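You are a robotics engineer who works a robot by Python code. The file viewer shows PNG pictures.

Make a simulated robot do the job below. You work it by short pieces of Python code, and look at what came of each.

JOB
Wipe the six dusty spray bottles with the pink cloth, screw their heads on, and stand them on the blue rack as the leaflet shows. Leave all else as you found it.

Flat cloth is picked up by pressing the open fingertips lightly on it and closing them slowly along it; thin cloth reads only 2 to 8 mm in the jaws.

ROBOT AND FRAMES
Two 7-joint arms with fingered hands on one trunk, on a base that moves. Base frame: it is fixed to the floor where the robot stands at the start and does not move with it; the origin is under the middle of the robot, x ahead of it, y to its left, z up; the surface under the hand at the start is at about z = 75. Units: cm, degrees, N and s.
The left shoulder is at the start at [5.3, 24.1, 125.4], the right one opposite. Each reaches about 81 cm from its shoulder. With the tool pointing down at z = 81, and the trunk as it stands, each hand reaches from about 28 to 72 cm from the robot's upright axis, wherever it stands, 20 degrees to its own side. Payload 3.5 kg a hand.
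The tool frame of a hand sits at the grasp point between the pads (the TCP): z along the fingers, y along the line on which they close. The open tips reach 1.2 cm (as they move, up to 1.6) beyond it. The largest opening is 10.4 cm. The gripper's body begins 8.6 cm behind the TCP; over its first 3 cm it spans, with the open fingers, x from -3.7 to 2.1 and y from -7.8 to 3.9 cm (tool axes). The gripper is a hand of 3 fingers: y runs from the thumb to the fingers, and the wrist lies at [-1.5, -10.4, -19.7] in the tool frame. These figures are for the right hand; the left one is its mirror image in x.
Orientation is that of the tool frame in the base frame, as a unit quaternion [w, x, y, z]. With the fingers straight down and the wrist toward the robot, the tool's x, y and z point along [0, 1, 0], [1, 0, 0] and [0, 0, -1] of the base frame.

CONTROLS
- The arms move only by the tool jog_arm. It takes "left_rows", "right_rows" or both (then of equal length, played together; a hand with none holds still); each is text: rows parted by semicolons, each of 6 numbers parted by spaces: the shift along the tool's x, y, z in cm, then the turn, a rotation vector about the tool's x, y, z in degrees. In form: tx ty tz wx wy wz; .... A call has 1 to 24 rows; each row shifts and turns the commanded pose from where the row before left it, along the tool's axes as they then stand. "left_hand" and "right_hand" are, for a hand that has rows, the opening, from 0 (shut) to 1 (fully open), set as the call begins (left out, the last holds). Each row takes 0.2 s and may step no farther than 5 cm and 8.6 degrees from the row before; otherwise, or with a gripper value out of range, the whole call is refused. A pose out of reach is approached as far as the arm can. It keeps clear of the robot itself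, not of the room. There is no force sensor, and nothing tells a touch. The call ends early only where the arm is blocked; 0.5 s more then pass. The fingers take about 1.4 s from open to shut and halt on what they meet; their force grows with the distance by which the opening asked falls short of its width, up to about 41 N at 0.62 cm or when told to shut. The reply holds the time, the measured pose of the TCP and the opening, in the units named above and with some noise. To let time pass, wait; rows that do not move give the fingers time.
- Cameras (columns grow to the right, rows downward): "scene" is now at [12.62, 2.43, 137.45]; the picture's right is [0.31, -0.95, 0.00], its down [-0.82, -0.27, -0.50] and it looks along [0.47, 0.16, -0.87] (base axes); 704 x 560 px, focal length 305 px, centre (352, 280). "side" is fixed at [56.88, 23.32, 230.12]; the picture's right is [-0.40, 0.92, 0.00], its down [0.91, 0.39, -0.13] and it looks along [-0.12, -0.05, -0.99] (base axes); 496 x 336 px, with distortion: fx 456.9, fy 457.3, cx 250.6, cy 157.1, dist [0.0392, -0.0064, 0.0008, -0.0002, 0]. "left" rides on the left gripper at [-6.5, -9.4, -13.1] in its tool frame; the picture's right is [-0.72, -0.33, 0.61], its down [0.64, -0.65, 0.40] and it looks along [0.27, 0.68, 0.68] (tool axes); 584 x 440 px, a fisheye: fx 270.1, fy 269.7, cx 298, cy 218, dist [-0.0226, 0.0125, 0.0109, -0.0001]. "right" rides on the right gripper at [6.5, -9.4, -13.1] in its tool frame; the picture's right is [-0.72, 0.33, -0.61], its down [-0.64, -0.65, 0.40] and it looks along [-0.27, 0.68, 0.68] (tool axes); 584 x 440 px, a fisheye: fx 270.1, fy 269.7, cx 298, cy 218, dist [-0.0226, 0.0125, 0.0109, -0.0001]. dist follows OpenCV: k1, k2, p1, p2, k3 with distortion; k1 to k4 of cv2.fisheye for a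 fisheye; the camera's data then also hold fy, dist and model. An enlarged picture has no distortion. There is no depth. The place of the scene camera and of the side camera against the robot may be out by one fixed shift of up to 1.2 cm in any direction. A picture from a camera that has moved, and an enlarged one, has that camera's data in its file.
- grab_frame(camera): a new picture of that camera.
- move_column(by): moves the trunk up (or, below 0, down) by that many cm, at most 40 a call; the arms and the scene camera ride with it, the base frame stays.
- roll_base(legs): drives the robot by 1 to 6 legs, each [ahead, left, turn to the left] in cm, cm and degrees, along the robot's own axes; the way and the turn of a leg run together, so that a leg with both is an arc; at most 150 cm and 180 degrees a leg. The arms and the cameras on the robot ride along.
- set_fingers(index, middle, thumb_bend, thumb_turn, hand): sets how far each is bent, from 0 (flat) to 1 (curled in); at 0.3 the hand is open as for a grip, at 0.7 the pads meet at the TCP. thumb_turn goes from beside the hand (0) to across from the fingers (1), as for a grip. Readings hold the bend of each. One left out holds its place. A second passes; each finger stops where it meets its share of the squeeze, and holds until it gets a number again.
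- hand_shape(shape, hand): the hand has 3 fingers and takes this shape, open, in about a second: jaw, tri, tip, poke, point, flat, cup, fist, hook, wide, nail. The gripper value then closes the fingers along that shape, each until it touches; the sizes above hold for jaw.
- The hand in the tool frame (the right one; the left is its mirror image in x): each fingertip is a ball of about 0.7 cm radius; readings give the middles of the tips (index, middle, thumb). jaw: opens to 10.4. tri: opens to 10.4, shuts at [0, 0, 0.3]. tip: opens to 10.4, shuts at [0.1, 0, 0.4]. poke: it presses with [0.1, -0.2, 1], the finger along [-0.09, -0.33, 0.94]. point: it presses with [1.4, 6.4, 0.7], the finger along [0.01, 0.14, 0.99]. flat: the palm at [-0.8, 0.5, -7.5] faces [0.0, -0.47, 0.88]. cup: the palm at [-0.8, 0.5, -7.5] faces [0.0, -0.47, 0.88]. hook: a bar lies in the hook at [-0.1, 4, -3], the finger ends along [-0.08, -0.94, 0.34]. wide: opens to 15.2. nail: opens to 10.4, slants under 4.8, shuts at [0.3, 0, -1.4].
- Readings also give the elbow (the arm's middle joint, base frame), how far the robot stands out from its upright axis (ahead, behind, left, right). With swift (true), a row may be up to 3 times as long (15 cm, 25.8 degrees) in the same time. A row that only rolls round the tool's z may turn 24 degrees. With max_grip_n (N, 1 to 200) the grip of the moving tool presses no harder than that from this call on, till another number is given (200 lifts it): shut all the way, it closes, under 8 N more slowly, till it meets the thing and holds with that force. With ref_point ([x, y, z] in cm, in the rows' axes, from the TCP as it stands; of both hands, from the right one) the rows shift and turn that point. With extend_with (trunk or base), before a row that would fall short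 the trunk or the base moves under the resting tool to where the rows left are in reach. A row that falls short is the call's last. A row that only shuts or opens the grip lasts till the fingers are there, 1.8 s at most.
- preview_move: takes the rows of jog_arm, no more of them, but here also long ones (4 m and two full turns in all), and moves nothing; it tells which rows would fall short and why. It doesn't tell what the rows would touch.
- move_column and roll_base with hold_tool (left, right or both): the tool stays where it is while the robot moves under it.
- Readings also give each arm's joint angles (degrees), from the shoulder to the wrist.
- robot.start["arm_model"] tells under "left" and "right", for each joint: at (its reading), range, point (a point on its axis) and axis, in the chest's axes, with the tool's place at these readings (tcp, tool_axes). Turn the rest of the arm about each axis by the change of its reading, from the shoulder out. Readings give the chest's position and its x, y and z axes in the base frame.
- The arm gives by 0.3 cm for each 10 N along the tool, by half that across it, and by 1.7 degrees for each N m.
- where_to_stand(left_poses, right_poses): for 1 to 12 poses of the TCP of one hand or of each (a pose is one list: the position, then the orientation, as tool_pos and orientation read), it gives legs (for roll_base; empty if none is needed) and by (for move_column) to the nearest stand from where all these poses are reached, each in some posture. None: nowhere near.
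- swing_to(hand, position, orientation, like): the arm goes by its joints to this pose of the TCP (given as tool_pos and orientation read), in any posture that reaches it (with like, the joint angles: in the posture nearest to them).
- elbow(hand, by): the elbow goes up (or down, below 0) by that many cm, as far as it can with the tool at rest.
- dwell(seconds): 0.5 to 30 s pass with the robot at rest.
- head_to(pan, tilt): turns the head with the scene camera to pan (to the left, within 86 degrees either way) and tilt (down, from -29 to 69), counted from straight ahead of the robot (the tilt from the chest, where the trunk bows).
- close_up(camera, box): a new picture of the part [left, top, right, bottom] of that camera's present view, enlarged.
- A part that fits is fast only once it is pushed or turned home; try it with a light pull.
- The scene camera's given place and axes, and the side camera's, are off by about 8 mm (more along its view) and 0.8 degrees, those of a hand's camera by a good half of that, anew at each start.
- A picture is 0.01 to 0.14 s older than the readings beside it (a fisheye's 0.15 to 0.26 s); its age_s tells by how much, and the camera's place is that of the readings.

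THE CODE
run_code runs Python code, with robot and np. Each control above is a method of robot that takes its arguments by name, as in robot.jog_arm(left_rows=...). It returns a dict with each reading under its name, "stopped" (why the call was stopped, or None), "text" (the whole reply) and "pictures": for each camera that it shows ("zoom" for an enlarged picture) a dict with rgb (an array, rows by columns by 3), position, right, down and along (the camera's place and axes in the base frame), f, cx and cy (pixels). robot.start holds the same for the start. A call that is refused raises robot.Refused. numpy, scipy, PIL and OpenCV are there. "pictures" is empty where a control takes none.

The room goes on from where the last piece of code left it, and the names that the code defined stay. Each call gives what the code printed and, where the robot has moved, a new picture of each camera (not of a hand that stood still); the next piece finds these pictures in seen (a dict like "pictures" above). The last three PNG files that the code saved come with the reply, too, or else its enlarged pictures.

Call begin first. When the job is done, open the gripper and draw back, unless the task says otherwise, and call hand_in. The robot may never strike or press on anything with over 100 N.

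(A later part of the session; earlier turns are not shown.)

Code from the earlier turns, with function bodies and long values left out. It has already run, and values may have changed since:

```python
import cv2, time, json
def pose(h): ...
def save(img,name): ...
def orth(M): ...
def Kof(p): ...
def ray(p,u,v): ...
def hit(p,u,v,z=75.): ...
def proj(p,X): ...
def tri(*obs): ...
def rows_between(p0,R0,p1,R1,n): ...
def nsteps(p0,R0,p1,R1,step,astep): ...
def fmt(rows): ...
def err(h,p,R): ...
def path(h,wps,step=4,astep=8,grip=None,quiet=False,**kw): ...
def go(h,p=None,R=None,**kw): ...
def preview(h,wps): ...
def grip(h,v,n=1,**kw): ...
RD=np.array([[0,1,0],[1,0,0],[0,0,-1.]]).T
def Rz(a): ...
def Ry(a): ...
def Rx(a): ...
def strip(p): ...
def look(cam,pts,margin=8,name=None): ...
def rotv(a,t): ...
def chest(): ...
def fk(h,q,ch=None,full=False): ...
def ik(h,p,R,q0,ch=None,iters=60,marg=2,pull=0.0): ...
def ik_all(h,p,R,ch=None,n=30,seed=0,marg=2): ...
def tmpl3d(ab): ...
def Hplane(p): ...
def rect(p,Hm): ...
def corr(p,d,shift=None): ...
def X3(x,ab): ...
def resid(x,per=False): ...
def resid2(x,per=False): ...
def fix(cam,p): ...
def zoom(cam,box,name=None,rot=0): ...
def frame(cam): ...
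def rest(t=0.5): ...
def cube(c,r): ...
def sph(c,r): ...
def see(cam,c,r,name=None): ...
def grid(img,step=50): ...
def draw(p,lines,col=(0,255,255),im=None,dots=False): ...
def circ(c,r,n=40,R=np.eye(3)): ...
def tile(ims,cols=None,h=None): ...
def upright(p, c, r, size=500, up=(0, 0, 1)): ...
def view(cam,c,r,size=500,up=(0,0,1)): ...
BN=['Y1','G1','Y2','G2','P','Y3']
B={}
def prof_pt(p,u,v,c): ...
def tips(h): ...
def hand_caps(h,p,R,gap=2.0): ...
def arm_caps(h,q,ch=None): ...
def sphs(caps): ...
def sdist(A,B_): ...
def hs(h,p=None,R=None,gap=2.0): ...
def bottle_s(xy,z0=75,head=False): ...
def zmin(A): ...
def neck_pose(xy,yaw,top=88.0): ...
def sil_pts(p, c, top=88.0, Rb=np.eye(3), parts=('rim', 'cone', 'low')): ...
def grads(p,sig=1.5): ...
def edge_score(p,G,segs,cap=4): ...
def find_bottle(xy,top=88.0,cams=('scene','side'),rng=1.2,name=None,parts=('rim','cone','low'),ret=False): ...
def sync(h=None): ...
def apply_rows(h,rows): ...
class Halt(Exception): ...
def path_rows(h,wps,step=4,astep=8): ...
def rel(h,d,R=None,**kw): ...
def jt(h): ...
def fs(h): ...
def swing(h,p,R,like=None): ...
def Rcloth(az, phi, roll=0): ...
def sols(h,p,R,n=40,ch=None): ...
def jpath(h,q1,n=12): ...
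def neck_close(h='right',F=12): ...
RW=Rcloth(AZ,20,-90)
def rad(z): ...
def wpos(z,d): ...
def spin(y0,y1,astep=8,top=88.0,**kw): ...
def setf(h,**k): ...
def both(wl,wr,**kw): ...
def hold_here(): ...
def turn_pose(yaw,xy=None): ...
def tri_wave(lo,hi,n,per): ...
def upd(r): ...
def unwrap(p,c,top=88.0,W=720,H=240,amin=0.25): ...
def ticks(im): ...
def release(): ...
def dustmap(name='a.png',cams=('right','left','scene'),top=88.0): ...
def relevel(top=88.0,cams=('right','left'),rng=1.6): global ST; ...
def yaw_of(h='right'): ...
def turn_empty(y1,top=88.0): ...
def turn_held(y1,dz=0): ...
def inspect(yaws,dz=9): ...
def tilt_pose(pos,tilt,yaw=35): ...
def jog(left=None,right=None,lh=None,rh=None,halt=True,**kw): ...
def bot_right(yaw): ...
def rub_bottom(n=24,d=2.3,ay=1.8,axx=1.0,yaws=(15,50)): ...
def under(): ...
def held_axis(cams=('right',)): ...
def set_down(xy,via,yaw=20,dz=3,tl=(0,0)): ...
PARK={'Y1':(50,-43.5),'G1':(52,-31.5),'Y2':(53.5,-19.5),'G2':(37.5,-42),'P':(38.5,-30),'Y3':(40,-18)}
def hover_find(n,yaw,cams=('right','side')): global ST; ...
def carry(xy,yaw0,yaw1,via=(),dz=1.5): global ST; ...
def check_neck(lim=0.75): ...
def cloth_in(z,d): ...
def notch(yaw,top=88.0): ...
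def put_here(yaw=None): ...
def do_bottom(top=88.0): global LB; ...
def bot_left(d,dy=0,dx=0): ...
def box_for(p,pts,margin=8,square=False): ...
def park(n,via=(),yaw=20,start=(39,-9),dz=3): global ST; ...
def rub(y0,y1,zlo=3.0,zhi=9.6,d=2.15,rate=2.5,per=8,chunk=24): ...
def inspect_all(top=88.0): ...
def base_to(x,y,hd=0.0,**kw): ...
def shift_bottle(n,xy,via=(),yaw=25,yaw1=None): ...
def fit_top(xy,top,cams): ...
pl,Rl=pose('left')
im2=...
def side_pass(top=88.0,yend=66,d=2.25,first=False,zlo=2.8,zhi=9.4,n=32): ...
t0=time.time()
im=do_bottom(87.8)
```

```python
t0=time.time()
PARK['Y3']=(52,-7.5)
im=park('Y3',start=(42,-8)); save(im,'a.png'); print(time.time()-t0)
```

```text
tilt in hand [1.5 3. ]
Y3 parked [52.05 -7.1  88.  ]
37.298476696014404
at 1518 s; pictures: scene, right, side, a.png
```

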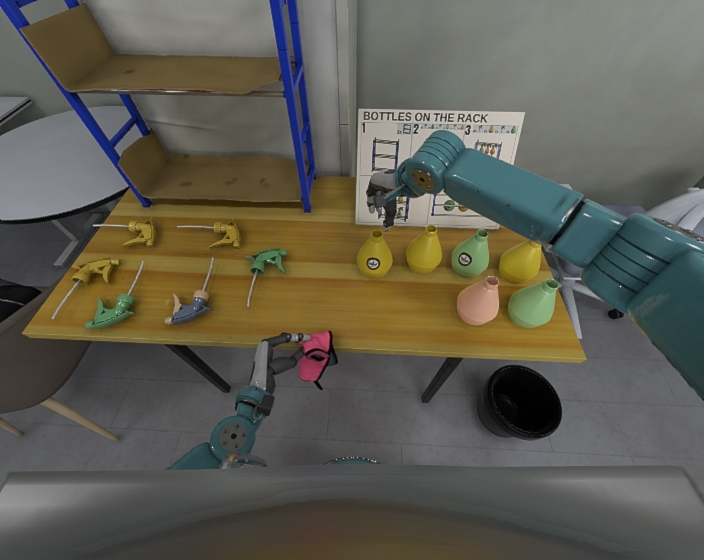

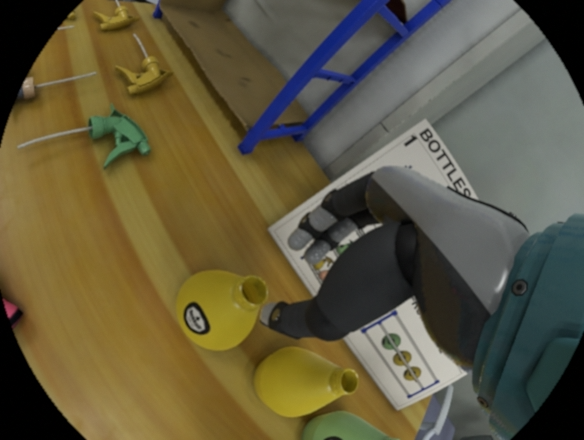

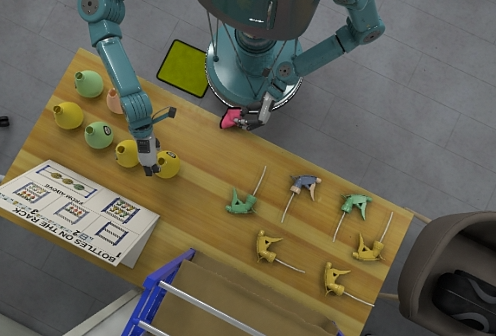

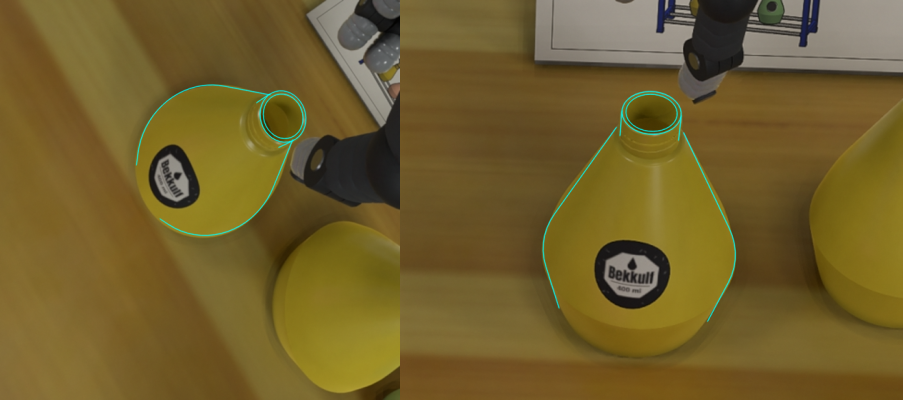

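```python
go('right',[40,2,100],Rz(10)@RD,quiet=True); rest()
ims=[view('side',[*B[n][:2],80],6,480,up=(1,0,0))['rgb'] for n in BN]
save(np.clip(tile(ims,3)*1.3,0,255).astype(np.uint8),'a.png')
```

```text
at 1520 s; pictures: scene, right, side, a.png
```

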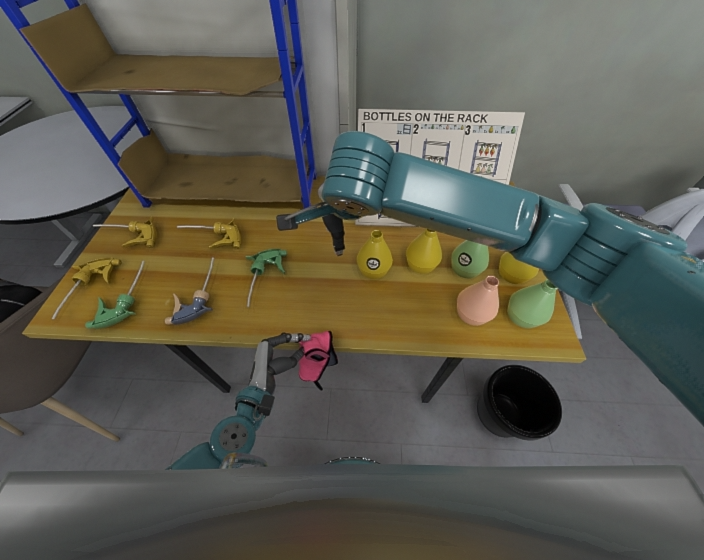

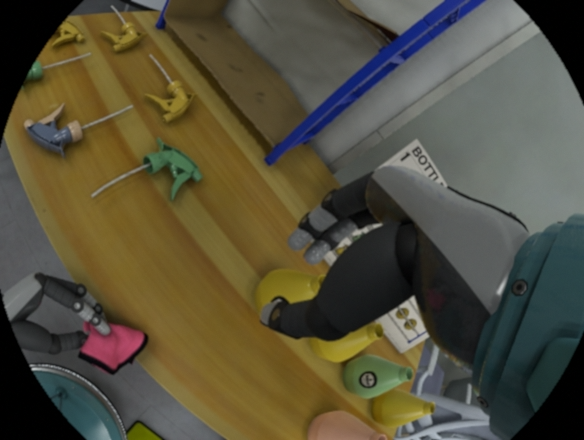

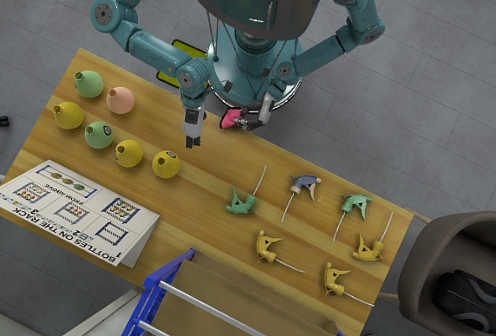

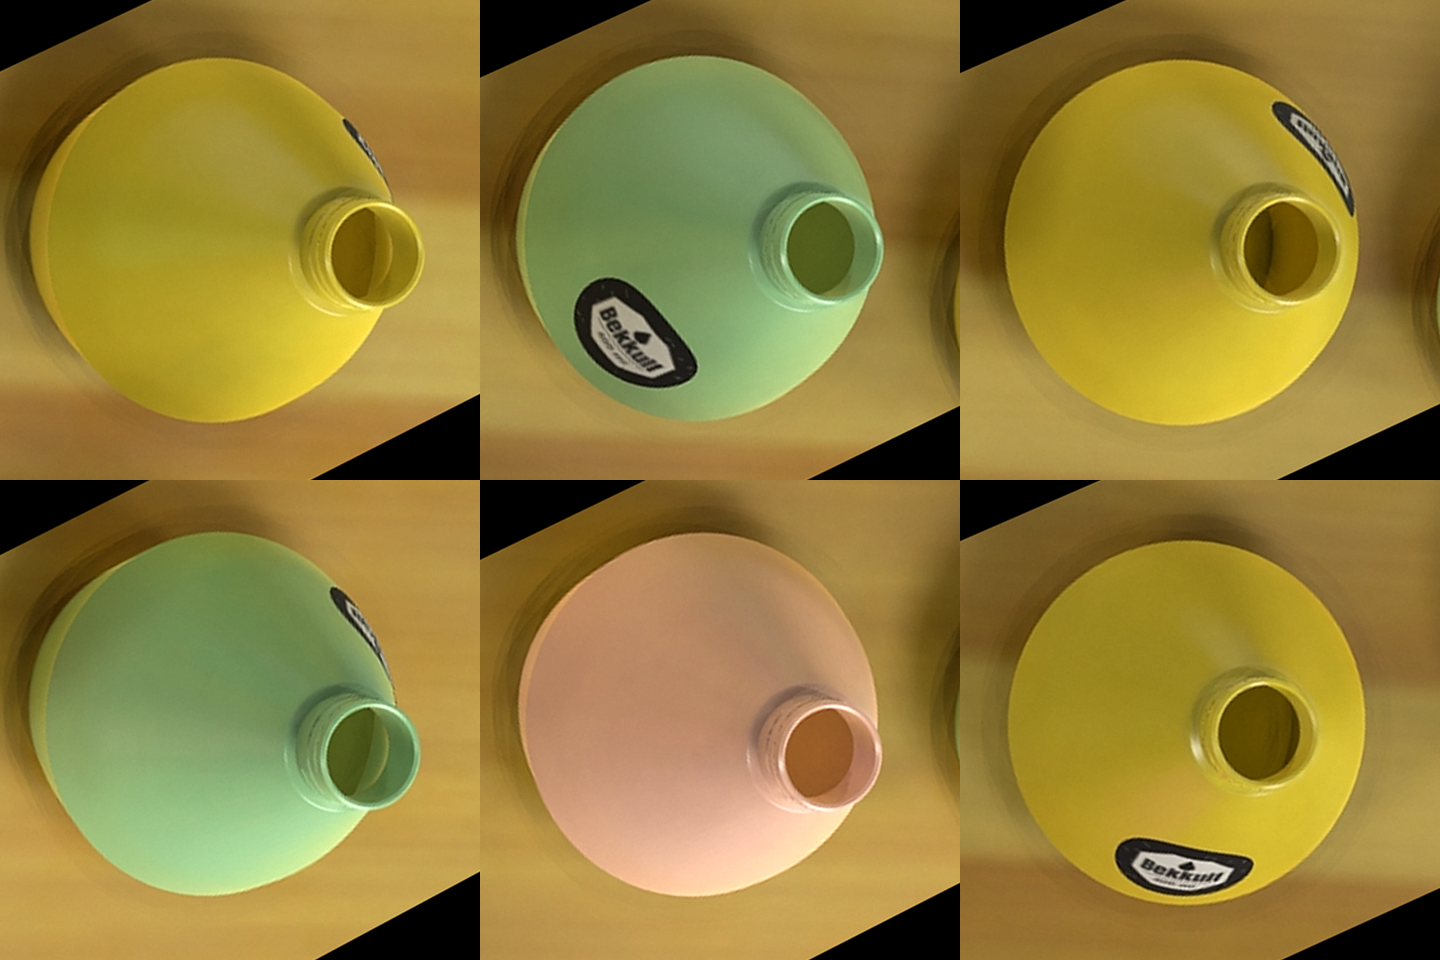

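```python
t0=time.time()
go('right',[38,-18,100],Rz(40)@RD,quiet=True)
path('left',[([28,10,95],RW),([35,9,98],RW)],step=3,quiet=True); print(jt('left'))
RC=Rz(-94)@RD; Pc=np.array([36,5,98.])
q1,e=ik('left',Pc,RC,[70,35,-85,90,92,-50,-34]); print(q1,e)
w=jpath('left',q1,14); print(np.array([p for p,R in w])); print(preview('left',w))
```

```text
[  7.6  38.1 -43.3 127.9 152.5  46.1 -43.6]
[ 78.58  32.91 -81.11  92.27  99.72 -60.9  -41.64] 0.00018011416422713842
[[ 36.     6.25 100.74]
 [ 36.33   3.52 103.15]
 [ 36.09   0.91 105.1 ]
 [ 35.41  -1.5  106.48]
 [ 34.43  -3.58 107.21]
 [ 33.33  -5.23 107.28]
 [ 32.29  -6.37 106.72]
 [ 31.47  -6.88 105.63]
 [ 31.01  -6.71 104.14]
 [ 31.01  -5.81 102.44]
 [ 31.54  -4.15 100.75]
 [ 32.6   -1.76  99.3 ]
 [ 34.12   1.32  98.31]
 [ 36.     5.    98.  ]]
every row is in reach
left fingertips at the last pose, as now bent (base frame): [[35.0, 4.7, 97.7], [37.0, 3.9, 97.6], [36.4, 5.6, 97.9]]
at 1525 s; pictures: scene, right, left, side
```

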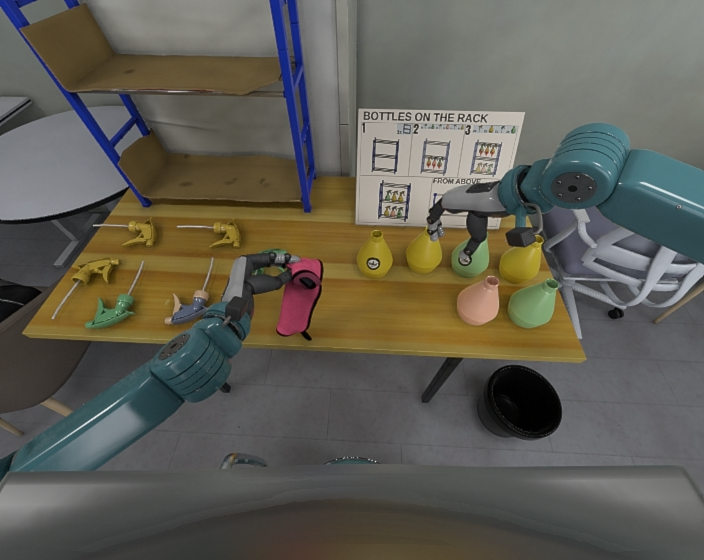

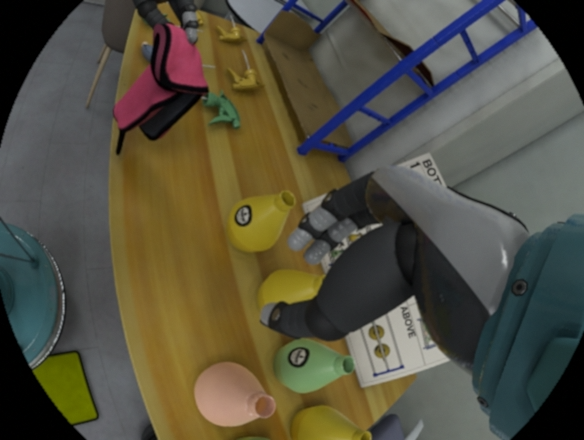

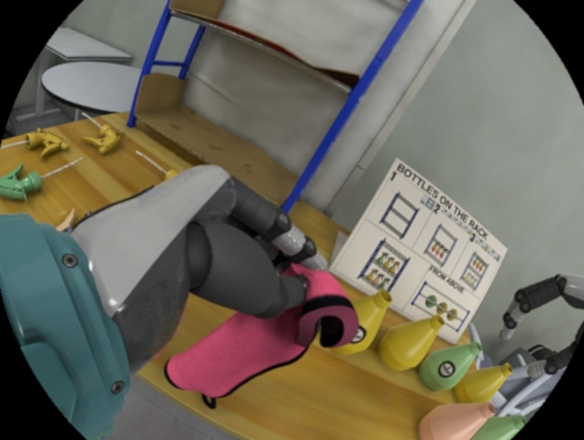

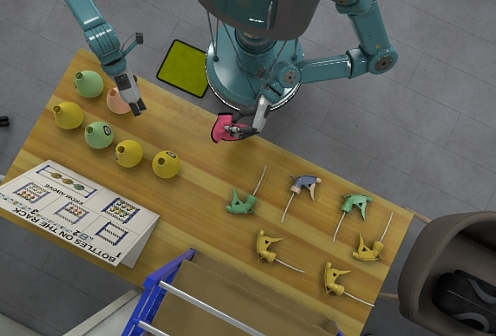

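```python
go('right',[38,-34,102],Rz(30)@RD,quiet=True)
for i in range(0,14,2):
    r=path('left',[(p+[2*np.sin(np.pi*(i+k+1)/14),0,0],R) for k,(p,R) in enumerate(w[i:i+2])],step=2.5,astep=5,quiet=True)
print(jt('left')); rest(1)
pl,Rl=pose('left')
save(tile([view(c,pl-[0,0,9],14,500)['rgb'] for c in('scene','right','left')]),'a.png')
```

```text
[ 87.   33.3 -93.3  92.  108.  -53.3 -43.9]
at 1543 s; pictures: scene, right, left, side, a.png
```

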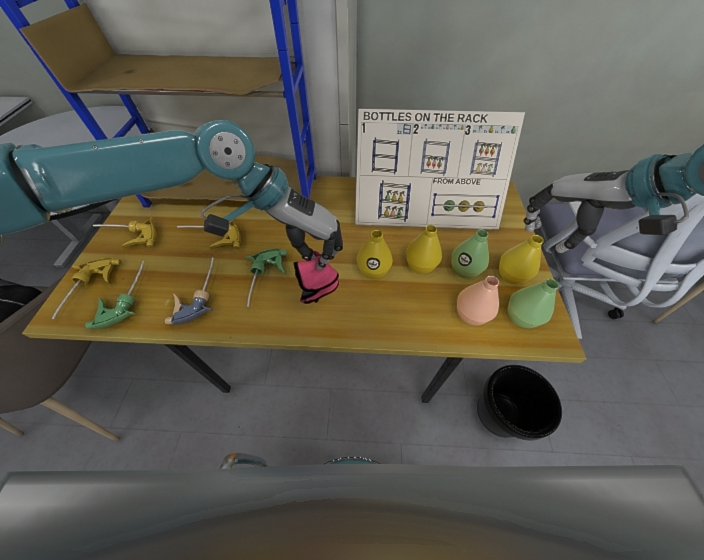

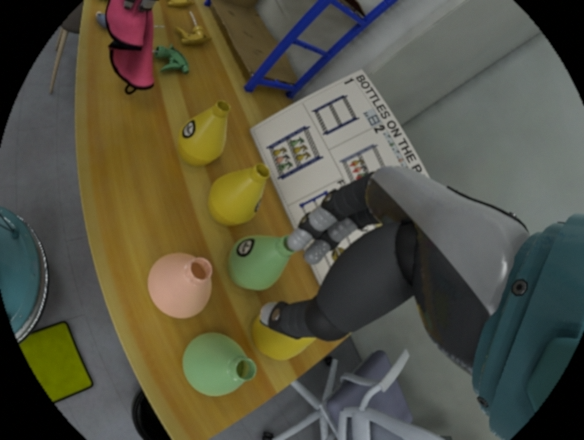

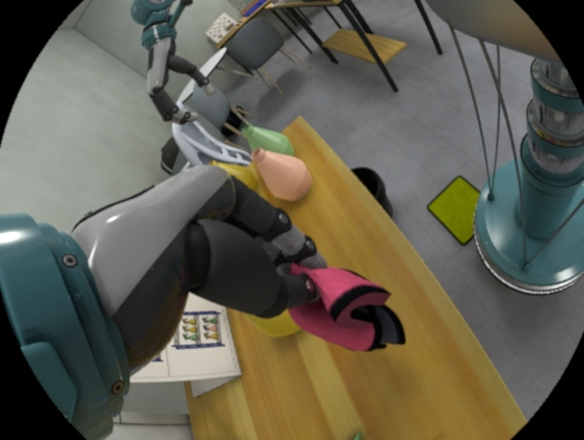

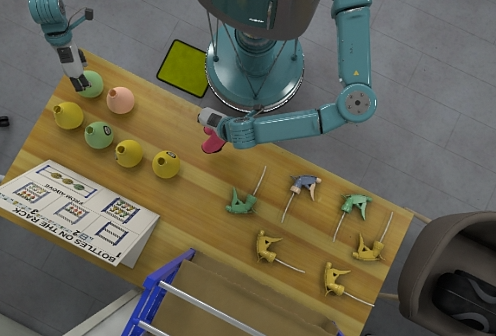

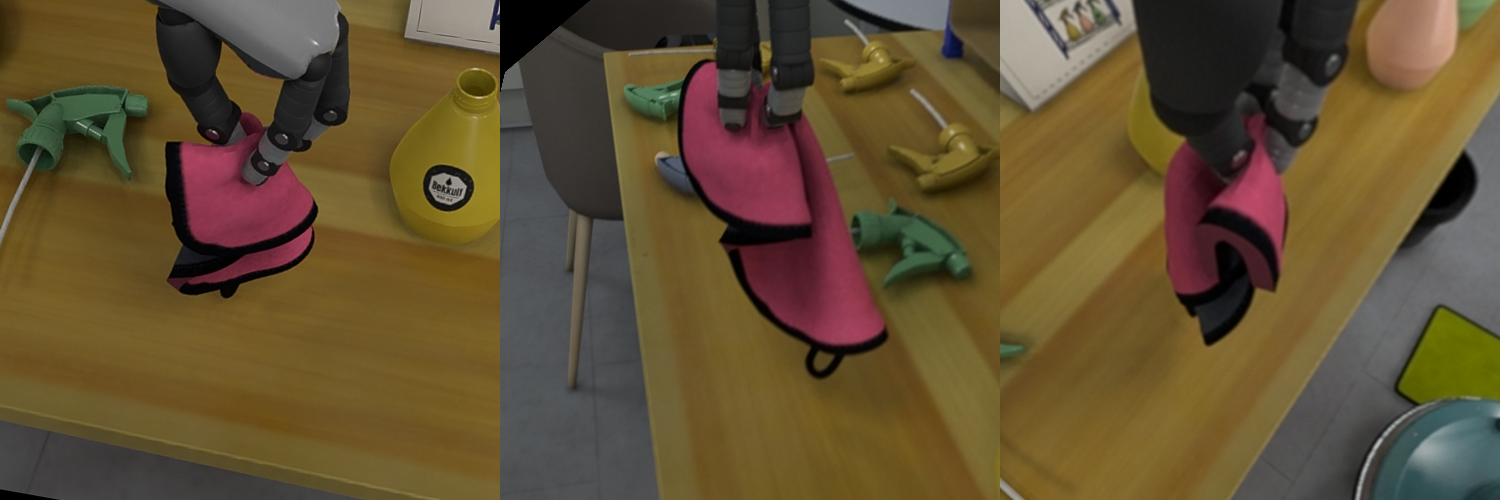

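```python
ims=[]
def snap(): rest(); ims.append(view('right',[37,5,82],13,380)['rgb'])
go('left',[29.5,4.5,96],RC,step=2,quiet=True); snap()
go('left',[31.5,4.5,90],RC,step=1.5,quiet=True); snap()
go('left',[38,4.5,86],RC,step=1.5,quiet=True); snap()
go('left',[41.5,4.2,82],RC,step=1.5,quiet=True); snap()
save(tile(ims+[view(c,[37,5,78],12,380)['rgb'] for c in('scene','left')],3),'a.png')
```

```text
at 1555 s; pictures: scene, left, side, a.png
```

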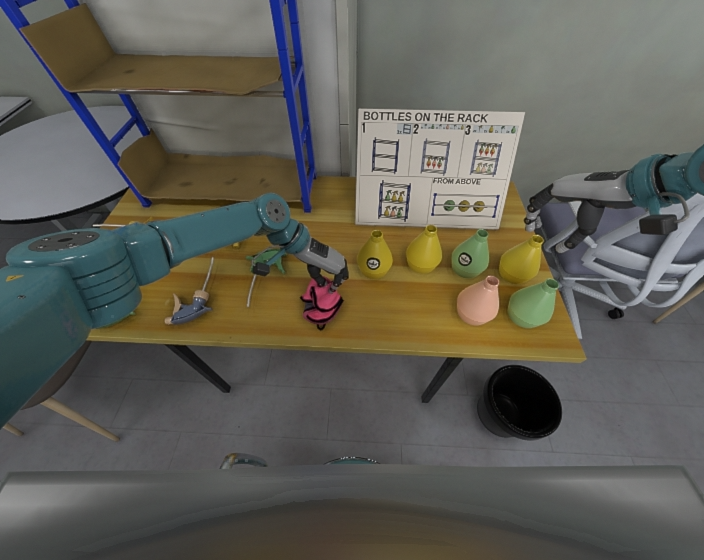

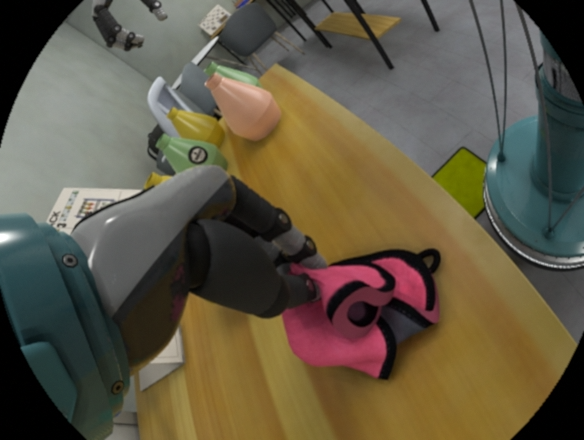

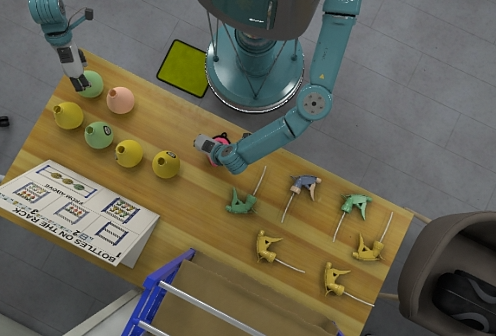

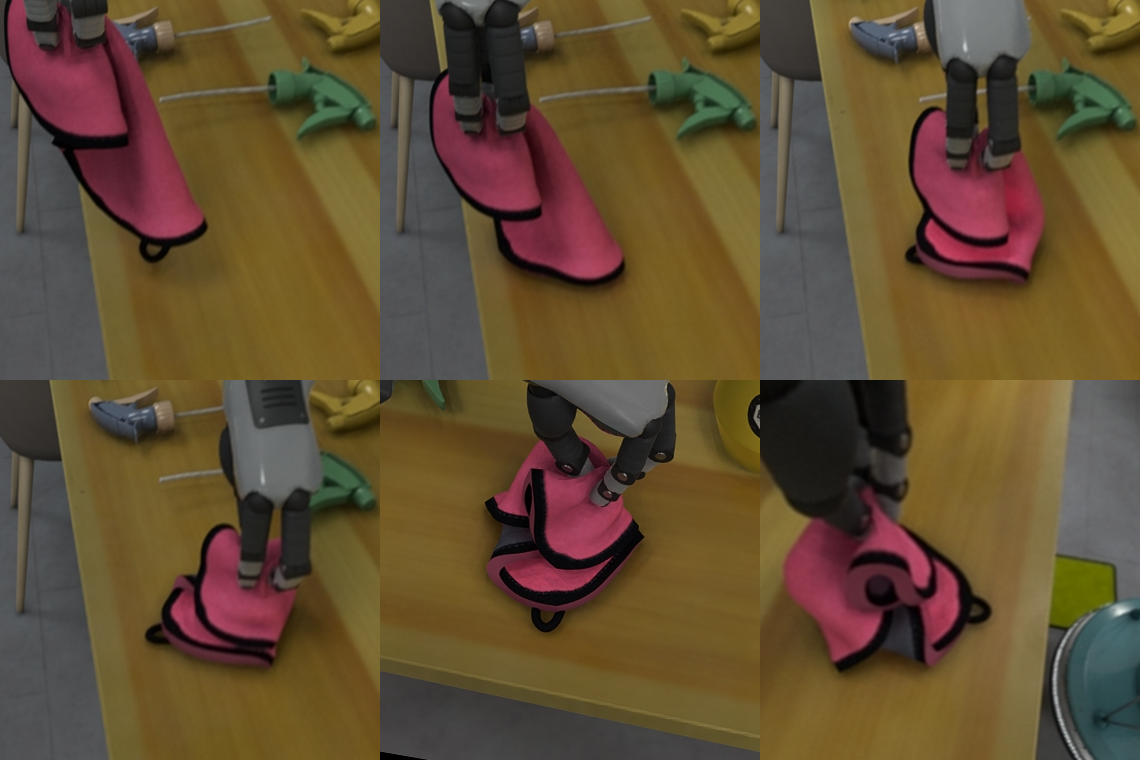

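```python
rest()
p=frame('scene'); save(p['rgb'],'a.png')
p=frame('side'); save(p['rgb'],'b.png')
print(pose('left'),pose('right'), jt('left'), jt('right'))
import inspect
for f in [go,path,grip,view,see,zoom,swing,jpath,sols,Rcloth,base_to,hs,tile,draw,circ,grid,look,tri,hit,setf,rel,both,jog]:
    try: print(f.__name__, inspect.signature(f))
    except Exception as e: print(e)
```

```text
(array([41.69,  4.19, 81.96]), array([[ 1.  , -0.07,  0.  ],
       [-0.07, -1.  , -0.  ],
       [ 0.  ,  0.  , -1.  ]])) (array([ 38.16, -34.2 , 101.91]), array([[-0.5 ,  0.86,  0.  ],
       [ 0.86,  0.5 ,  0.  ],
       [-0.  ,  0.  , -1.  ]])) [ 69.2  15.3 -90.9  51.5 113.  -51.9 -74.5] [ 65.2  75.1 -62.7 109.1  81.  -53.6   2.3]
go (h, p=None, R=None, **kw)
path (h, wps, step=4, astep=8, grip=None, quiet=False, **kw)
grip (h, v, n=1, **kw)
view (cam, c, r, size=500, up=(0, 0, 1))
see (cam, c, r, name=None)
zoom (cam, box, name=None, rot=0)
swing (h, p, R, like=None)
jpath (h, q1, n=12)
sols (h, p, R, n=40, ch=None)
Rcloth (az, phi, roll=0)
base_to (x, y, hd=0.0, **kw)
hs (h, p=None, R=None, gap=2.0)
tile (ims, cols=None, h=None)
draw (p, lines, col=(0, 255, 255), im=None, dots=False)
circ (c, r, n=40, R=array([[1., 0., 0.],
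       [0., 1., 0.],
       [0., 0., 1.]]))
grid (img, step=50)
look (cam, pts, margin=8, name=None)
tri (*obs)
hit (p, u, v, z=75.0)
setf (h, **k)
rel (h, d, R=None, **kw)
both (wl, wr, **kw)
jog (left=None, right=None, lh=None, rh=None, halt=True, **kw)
at 1559 s; pictures: scene, side, a.png, b.png
```

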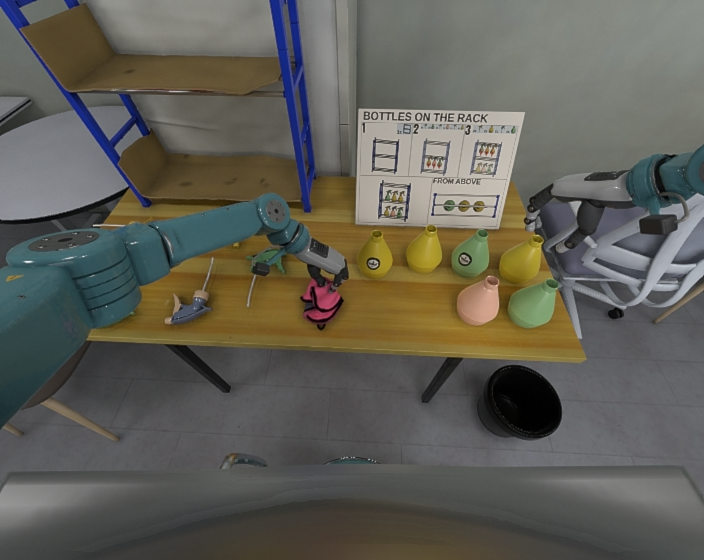

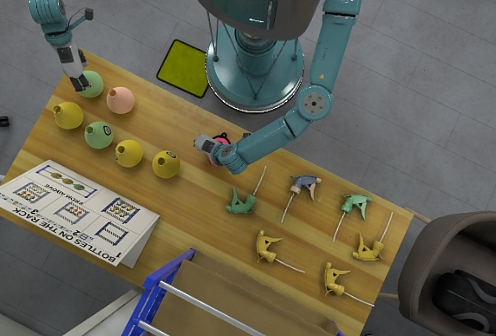

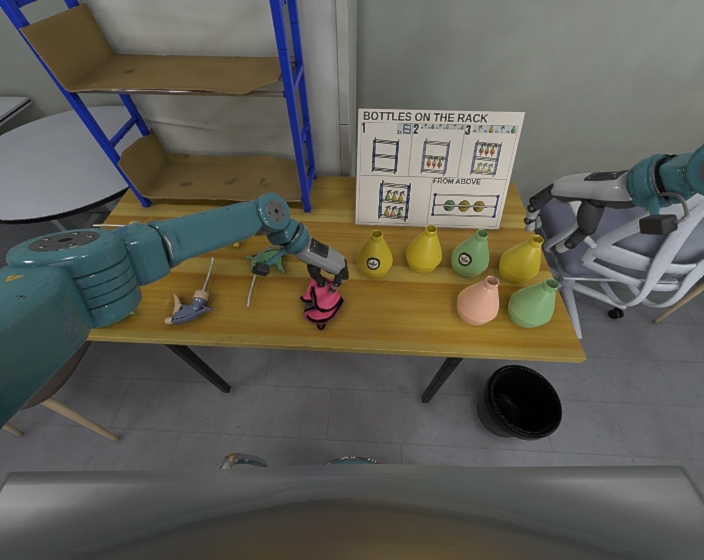

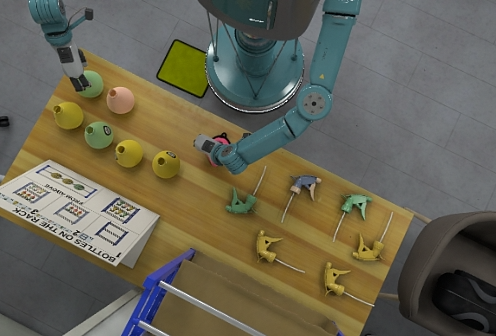

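```python
a=view('scene',(38,4,78),12); b=view('left',(38,4,78),12)
print(type(a))
def im(x): 
    return x['rgb'] if isinstance(x,dict) else x
save(tile([im(a),im(b)]),'a.png')
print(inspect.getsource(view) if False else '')
```

```text
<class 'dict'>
at 1559 s; pictures: a.png
```

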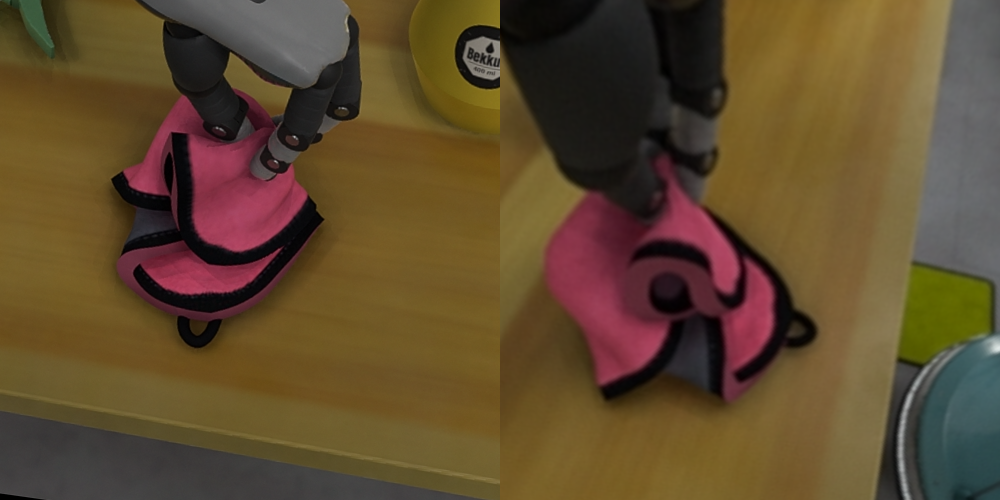

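```python
go('left',(38.0,4.2,79.0),step=2)
for g in (0.15,0.35,0.6,0.85):
    grip('left',g,1)
rest()
a=view('scene',(38,4,77),12)
go('left',(38.0,4.2,92),step=3)
rest()
b=view('scene',(38,4,77),12); c=view('left',(38,4,77),12)
save(tile([im(a),im(b),im(c)]),'a.png')
```

```text
left at [38.11  4.06 79.04] err [ 0.11 -0.14  0.04] ang 0.3 gap 0.0
left at [38.04  4.2  91.93] err [ 0.04  0.   -0.07] ang 0.3 gap 8.75
at 1568 s; pictures: scene, left, side, a.png
```

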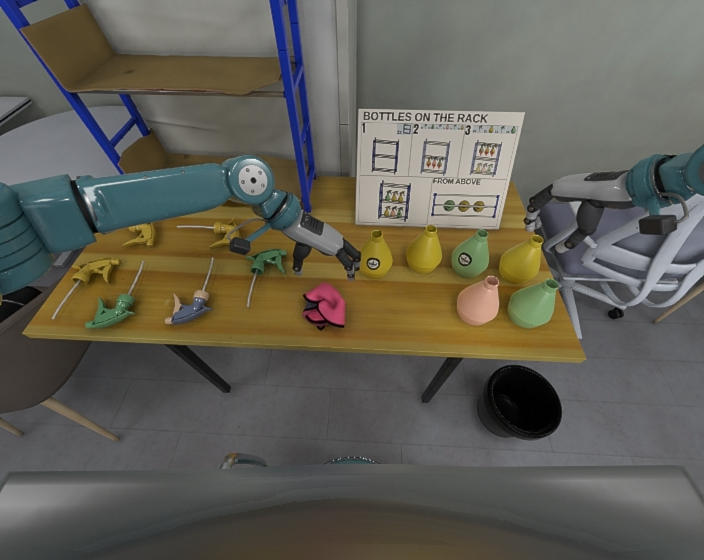

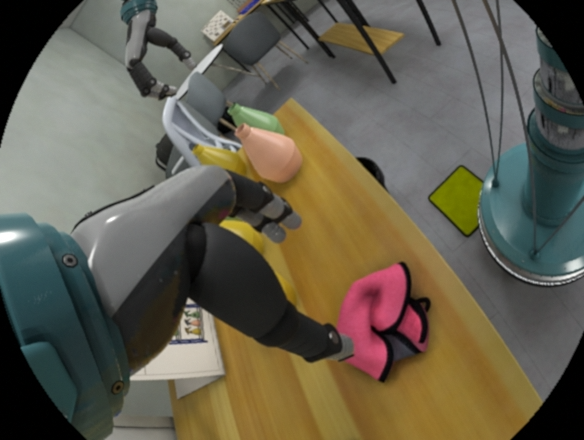

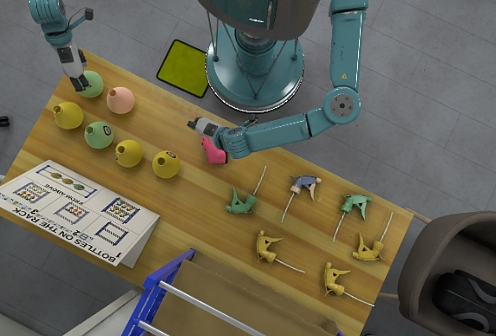

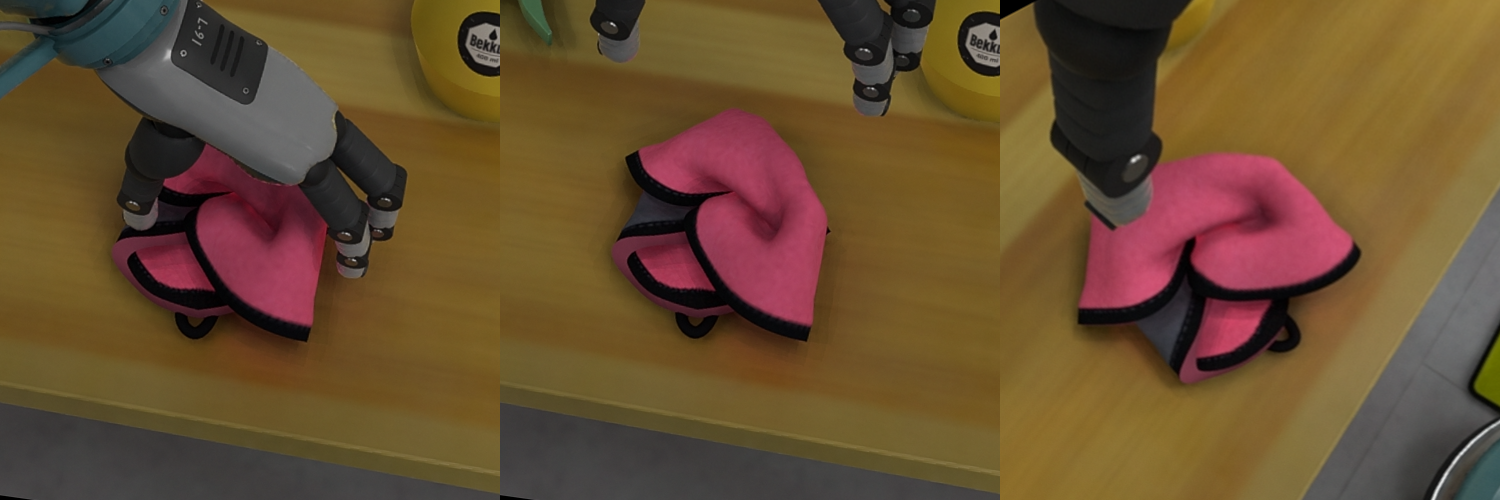

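```python
go('left',(38.0,4.2,104),step=4)
rest()
a=view('scene',(47,22,76.5),11,size=700); b=view('side',(47,22,76.5),11,size=700,up=(1,0,0))
save(tile([im(a),im(b)]),'a.png')
a=view('scene',(42,38,76.5),11,size=700); b=view('scene',(42,56,76.5),11,size=700)
save(tile([im(a),im(b)]),'b.png')
print(jt('left'))
```

```text
left at [ 38.11   4.24 103.98] err [ 0.11  0.04 -0.02] ang 0.3 gap 8.75
[ 92.3  30.7 -89.8  87.4 112.4 -60.  -44.2]
at 1570 s; pictures: scene, left, side, a.png, b.png
```

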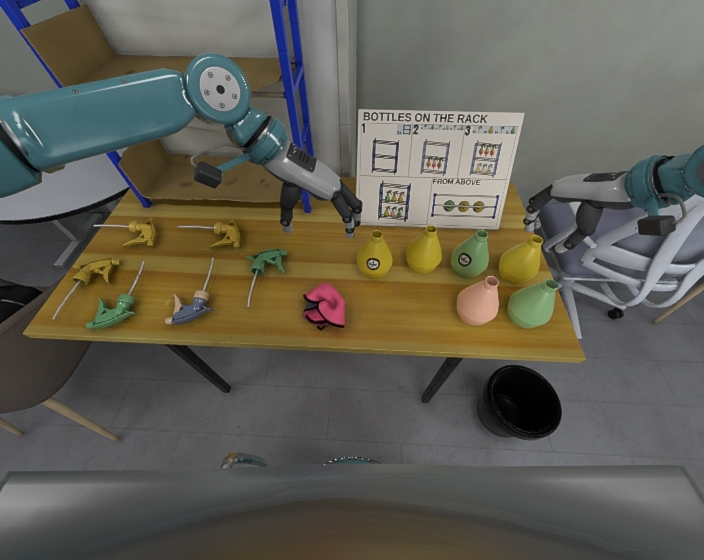

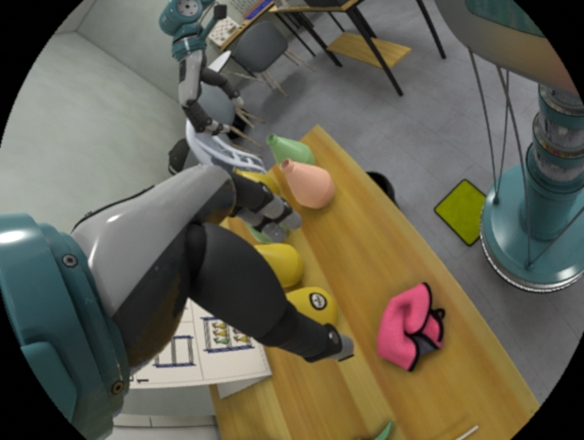

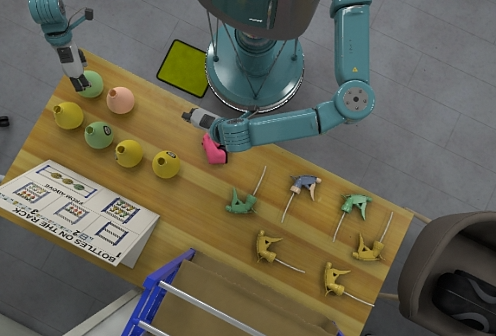

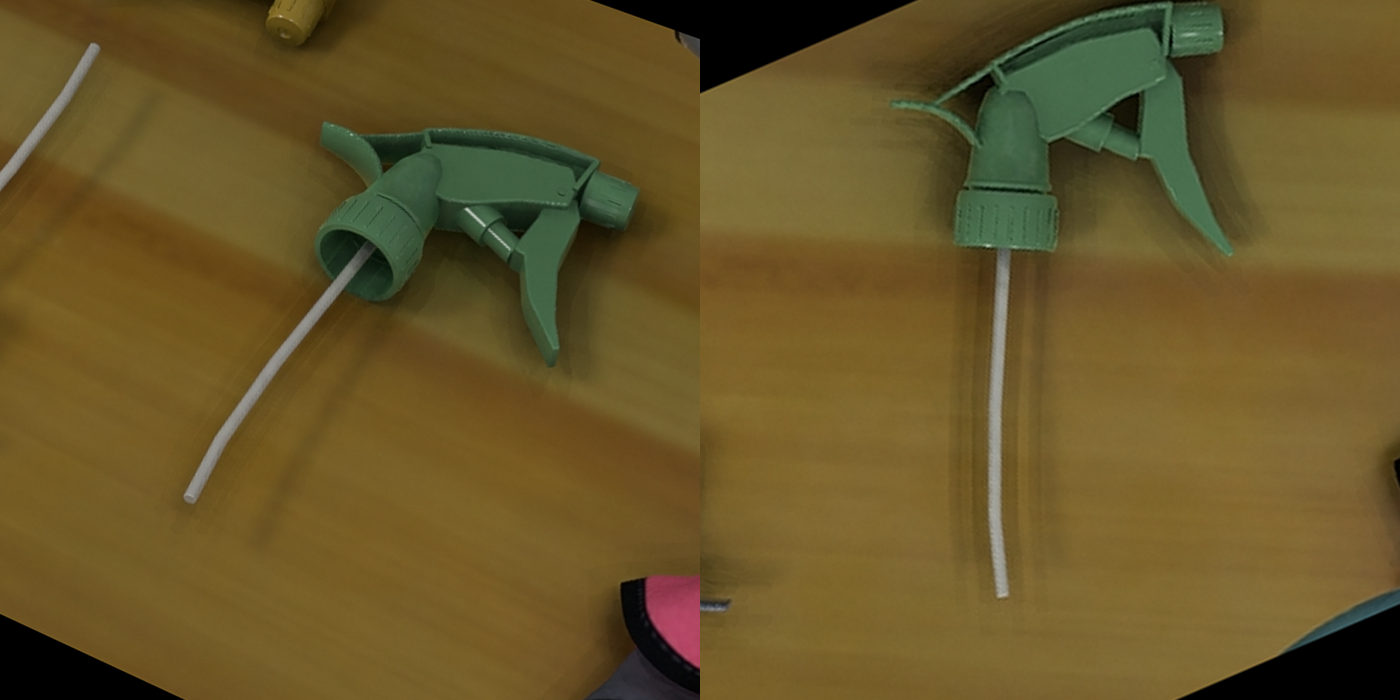

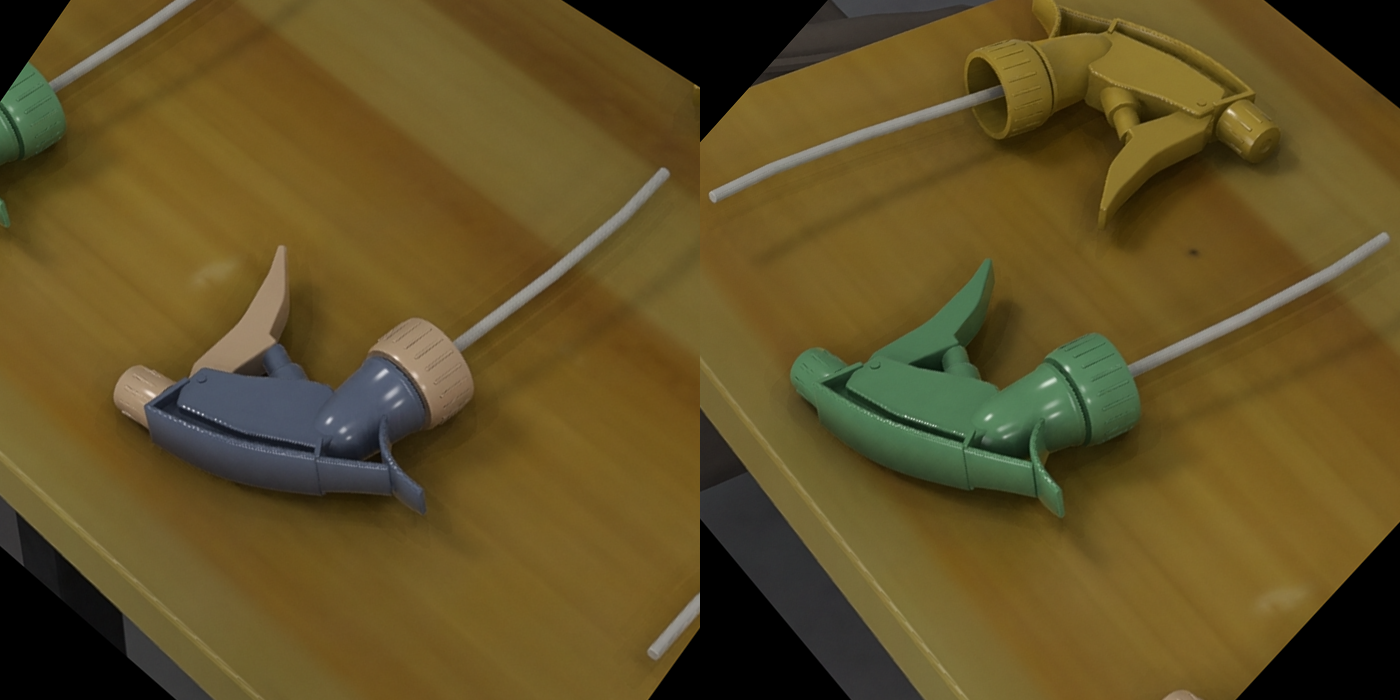

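```python
HC={'g1':(48,20,76.5),'b':(42,38,76.5),'g2':(42,57,76.5),'y1':(45,65,76.5),'y2':(64,39,76.5),'y3':(64,61,76.5)}
HV={}
for k,c in HC.items():
    HV[k]=(view('scene',c,12,size=800),view('side',c,12,size=800,up=(1,0,0)))
save(tile([grid(HV['g1'][0]['rgb']),grid(HV['g1'][1]['rgb'])]),'a.png')
save(tile([grid(HV['b'][0]['rgb']),grid(HV['b'][1]['rgb'])]),'b.png')
save(tile([grid(HV['y2'][0]['rgb']),grid(HV['y2'][1]['rgb'])]),'c.png')
```

```text
at 1570 s; pictures: a.png, b.png, c.png
```

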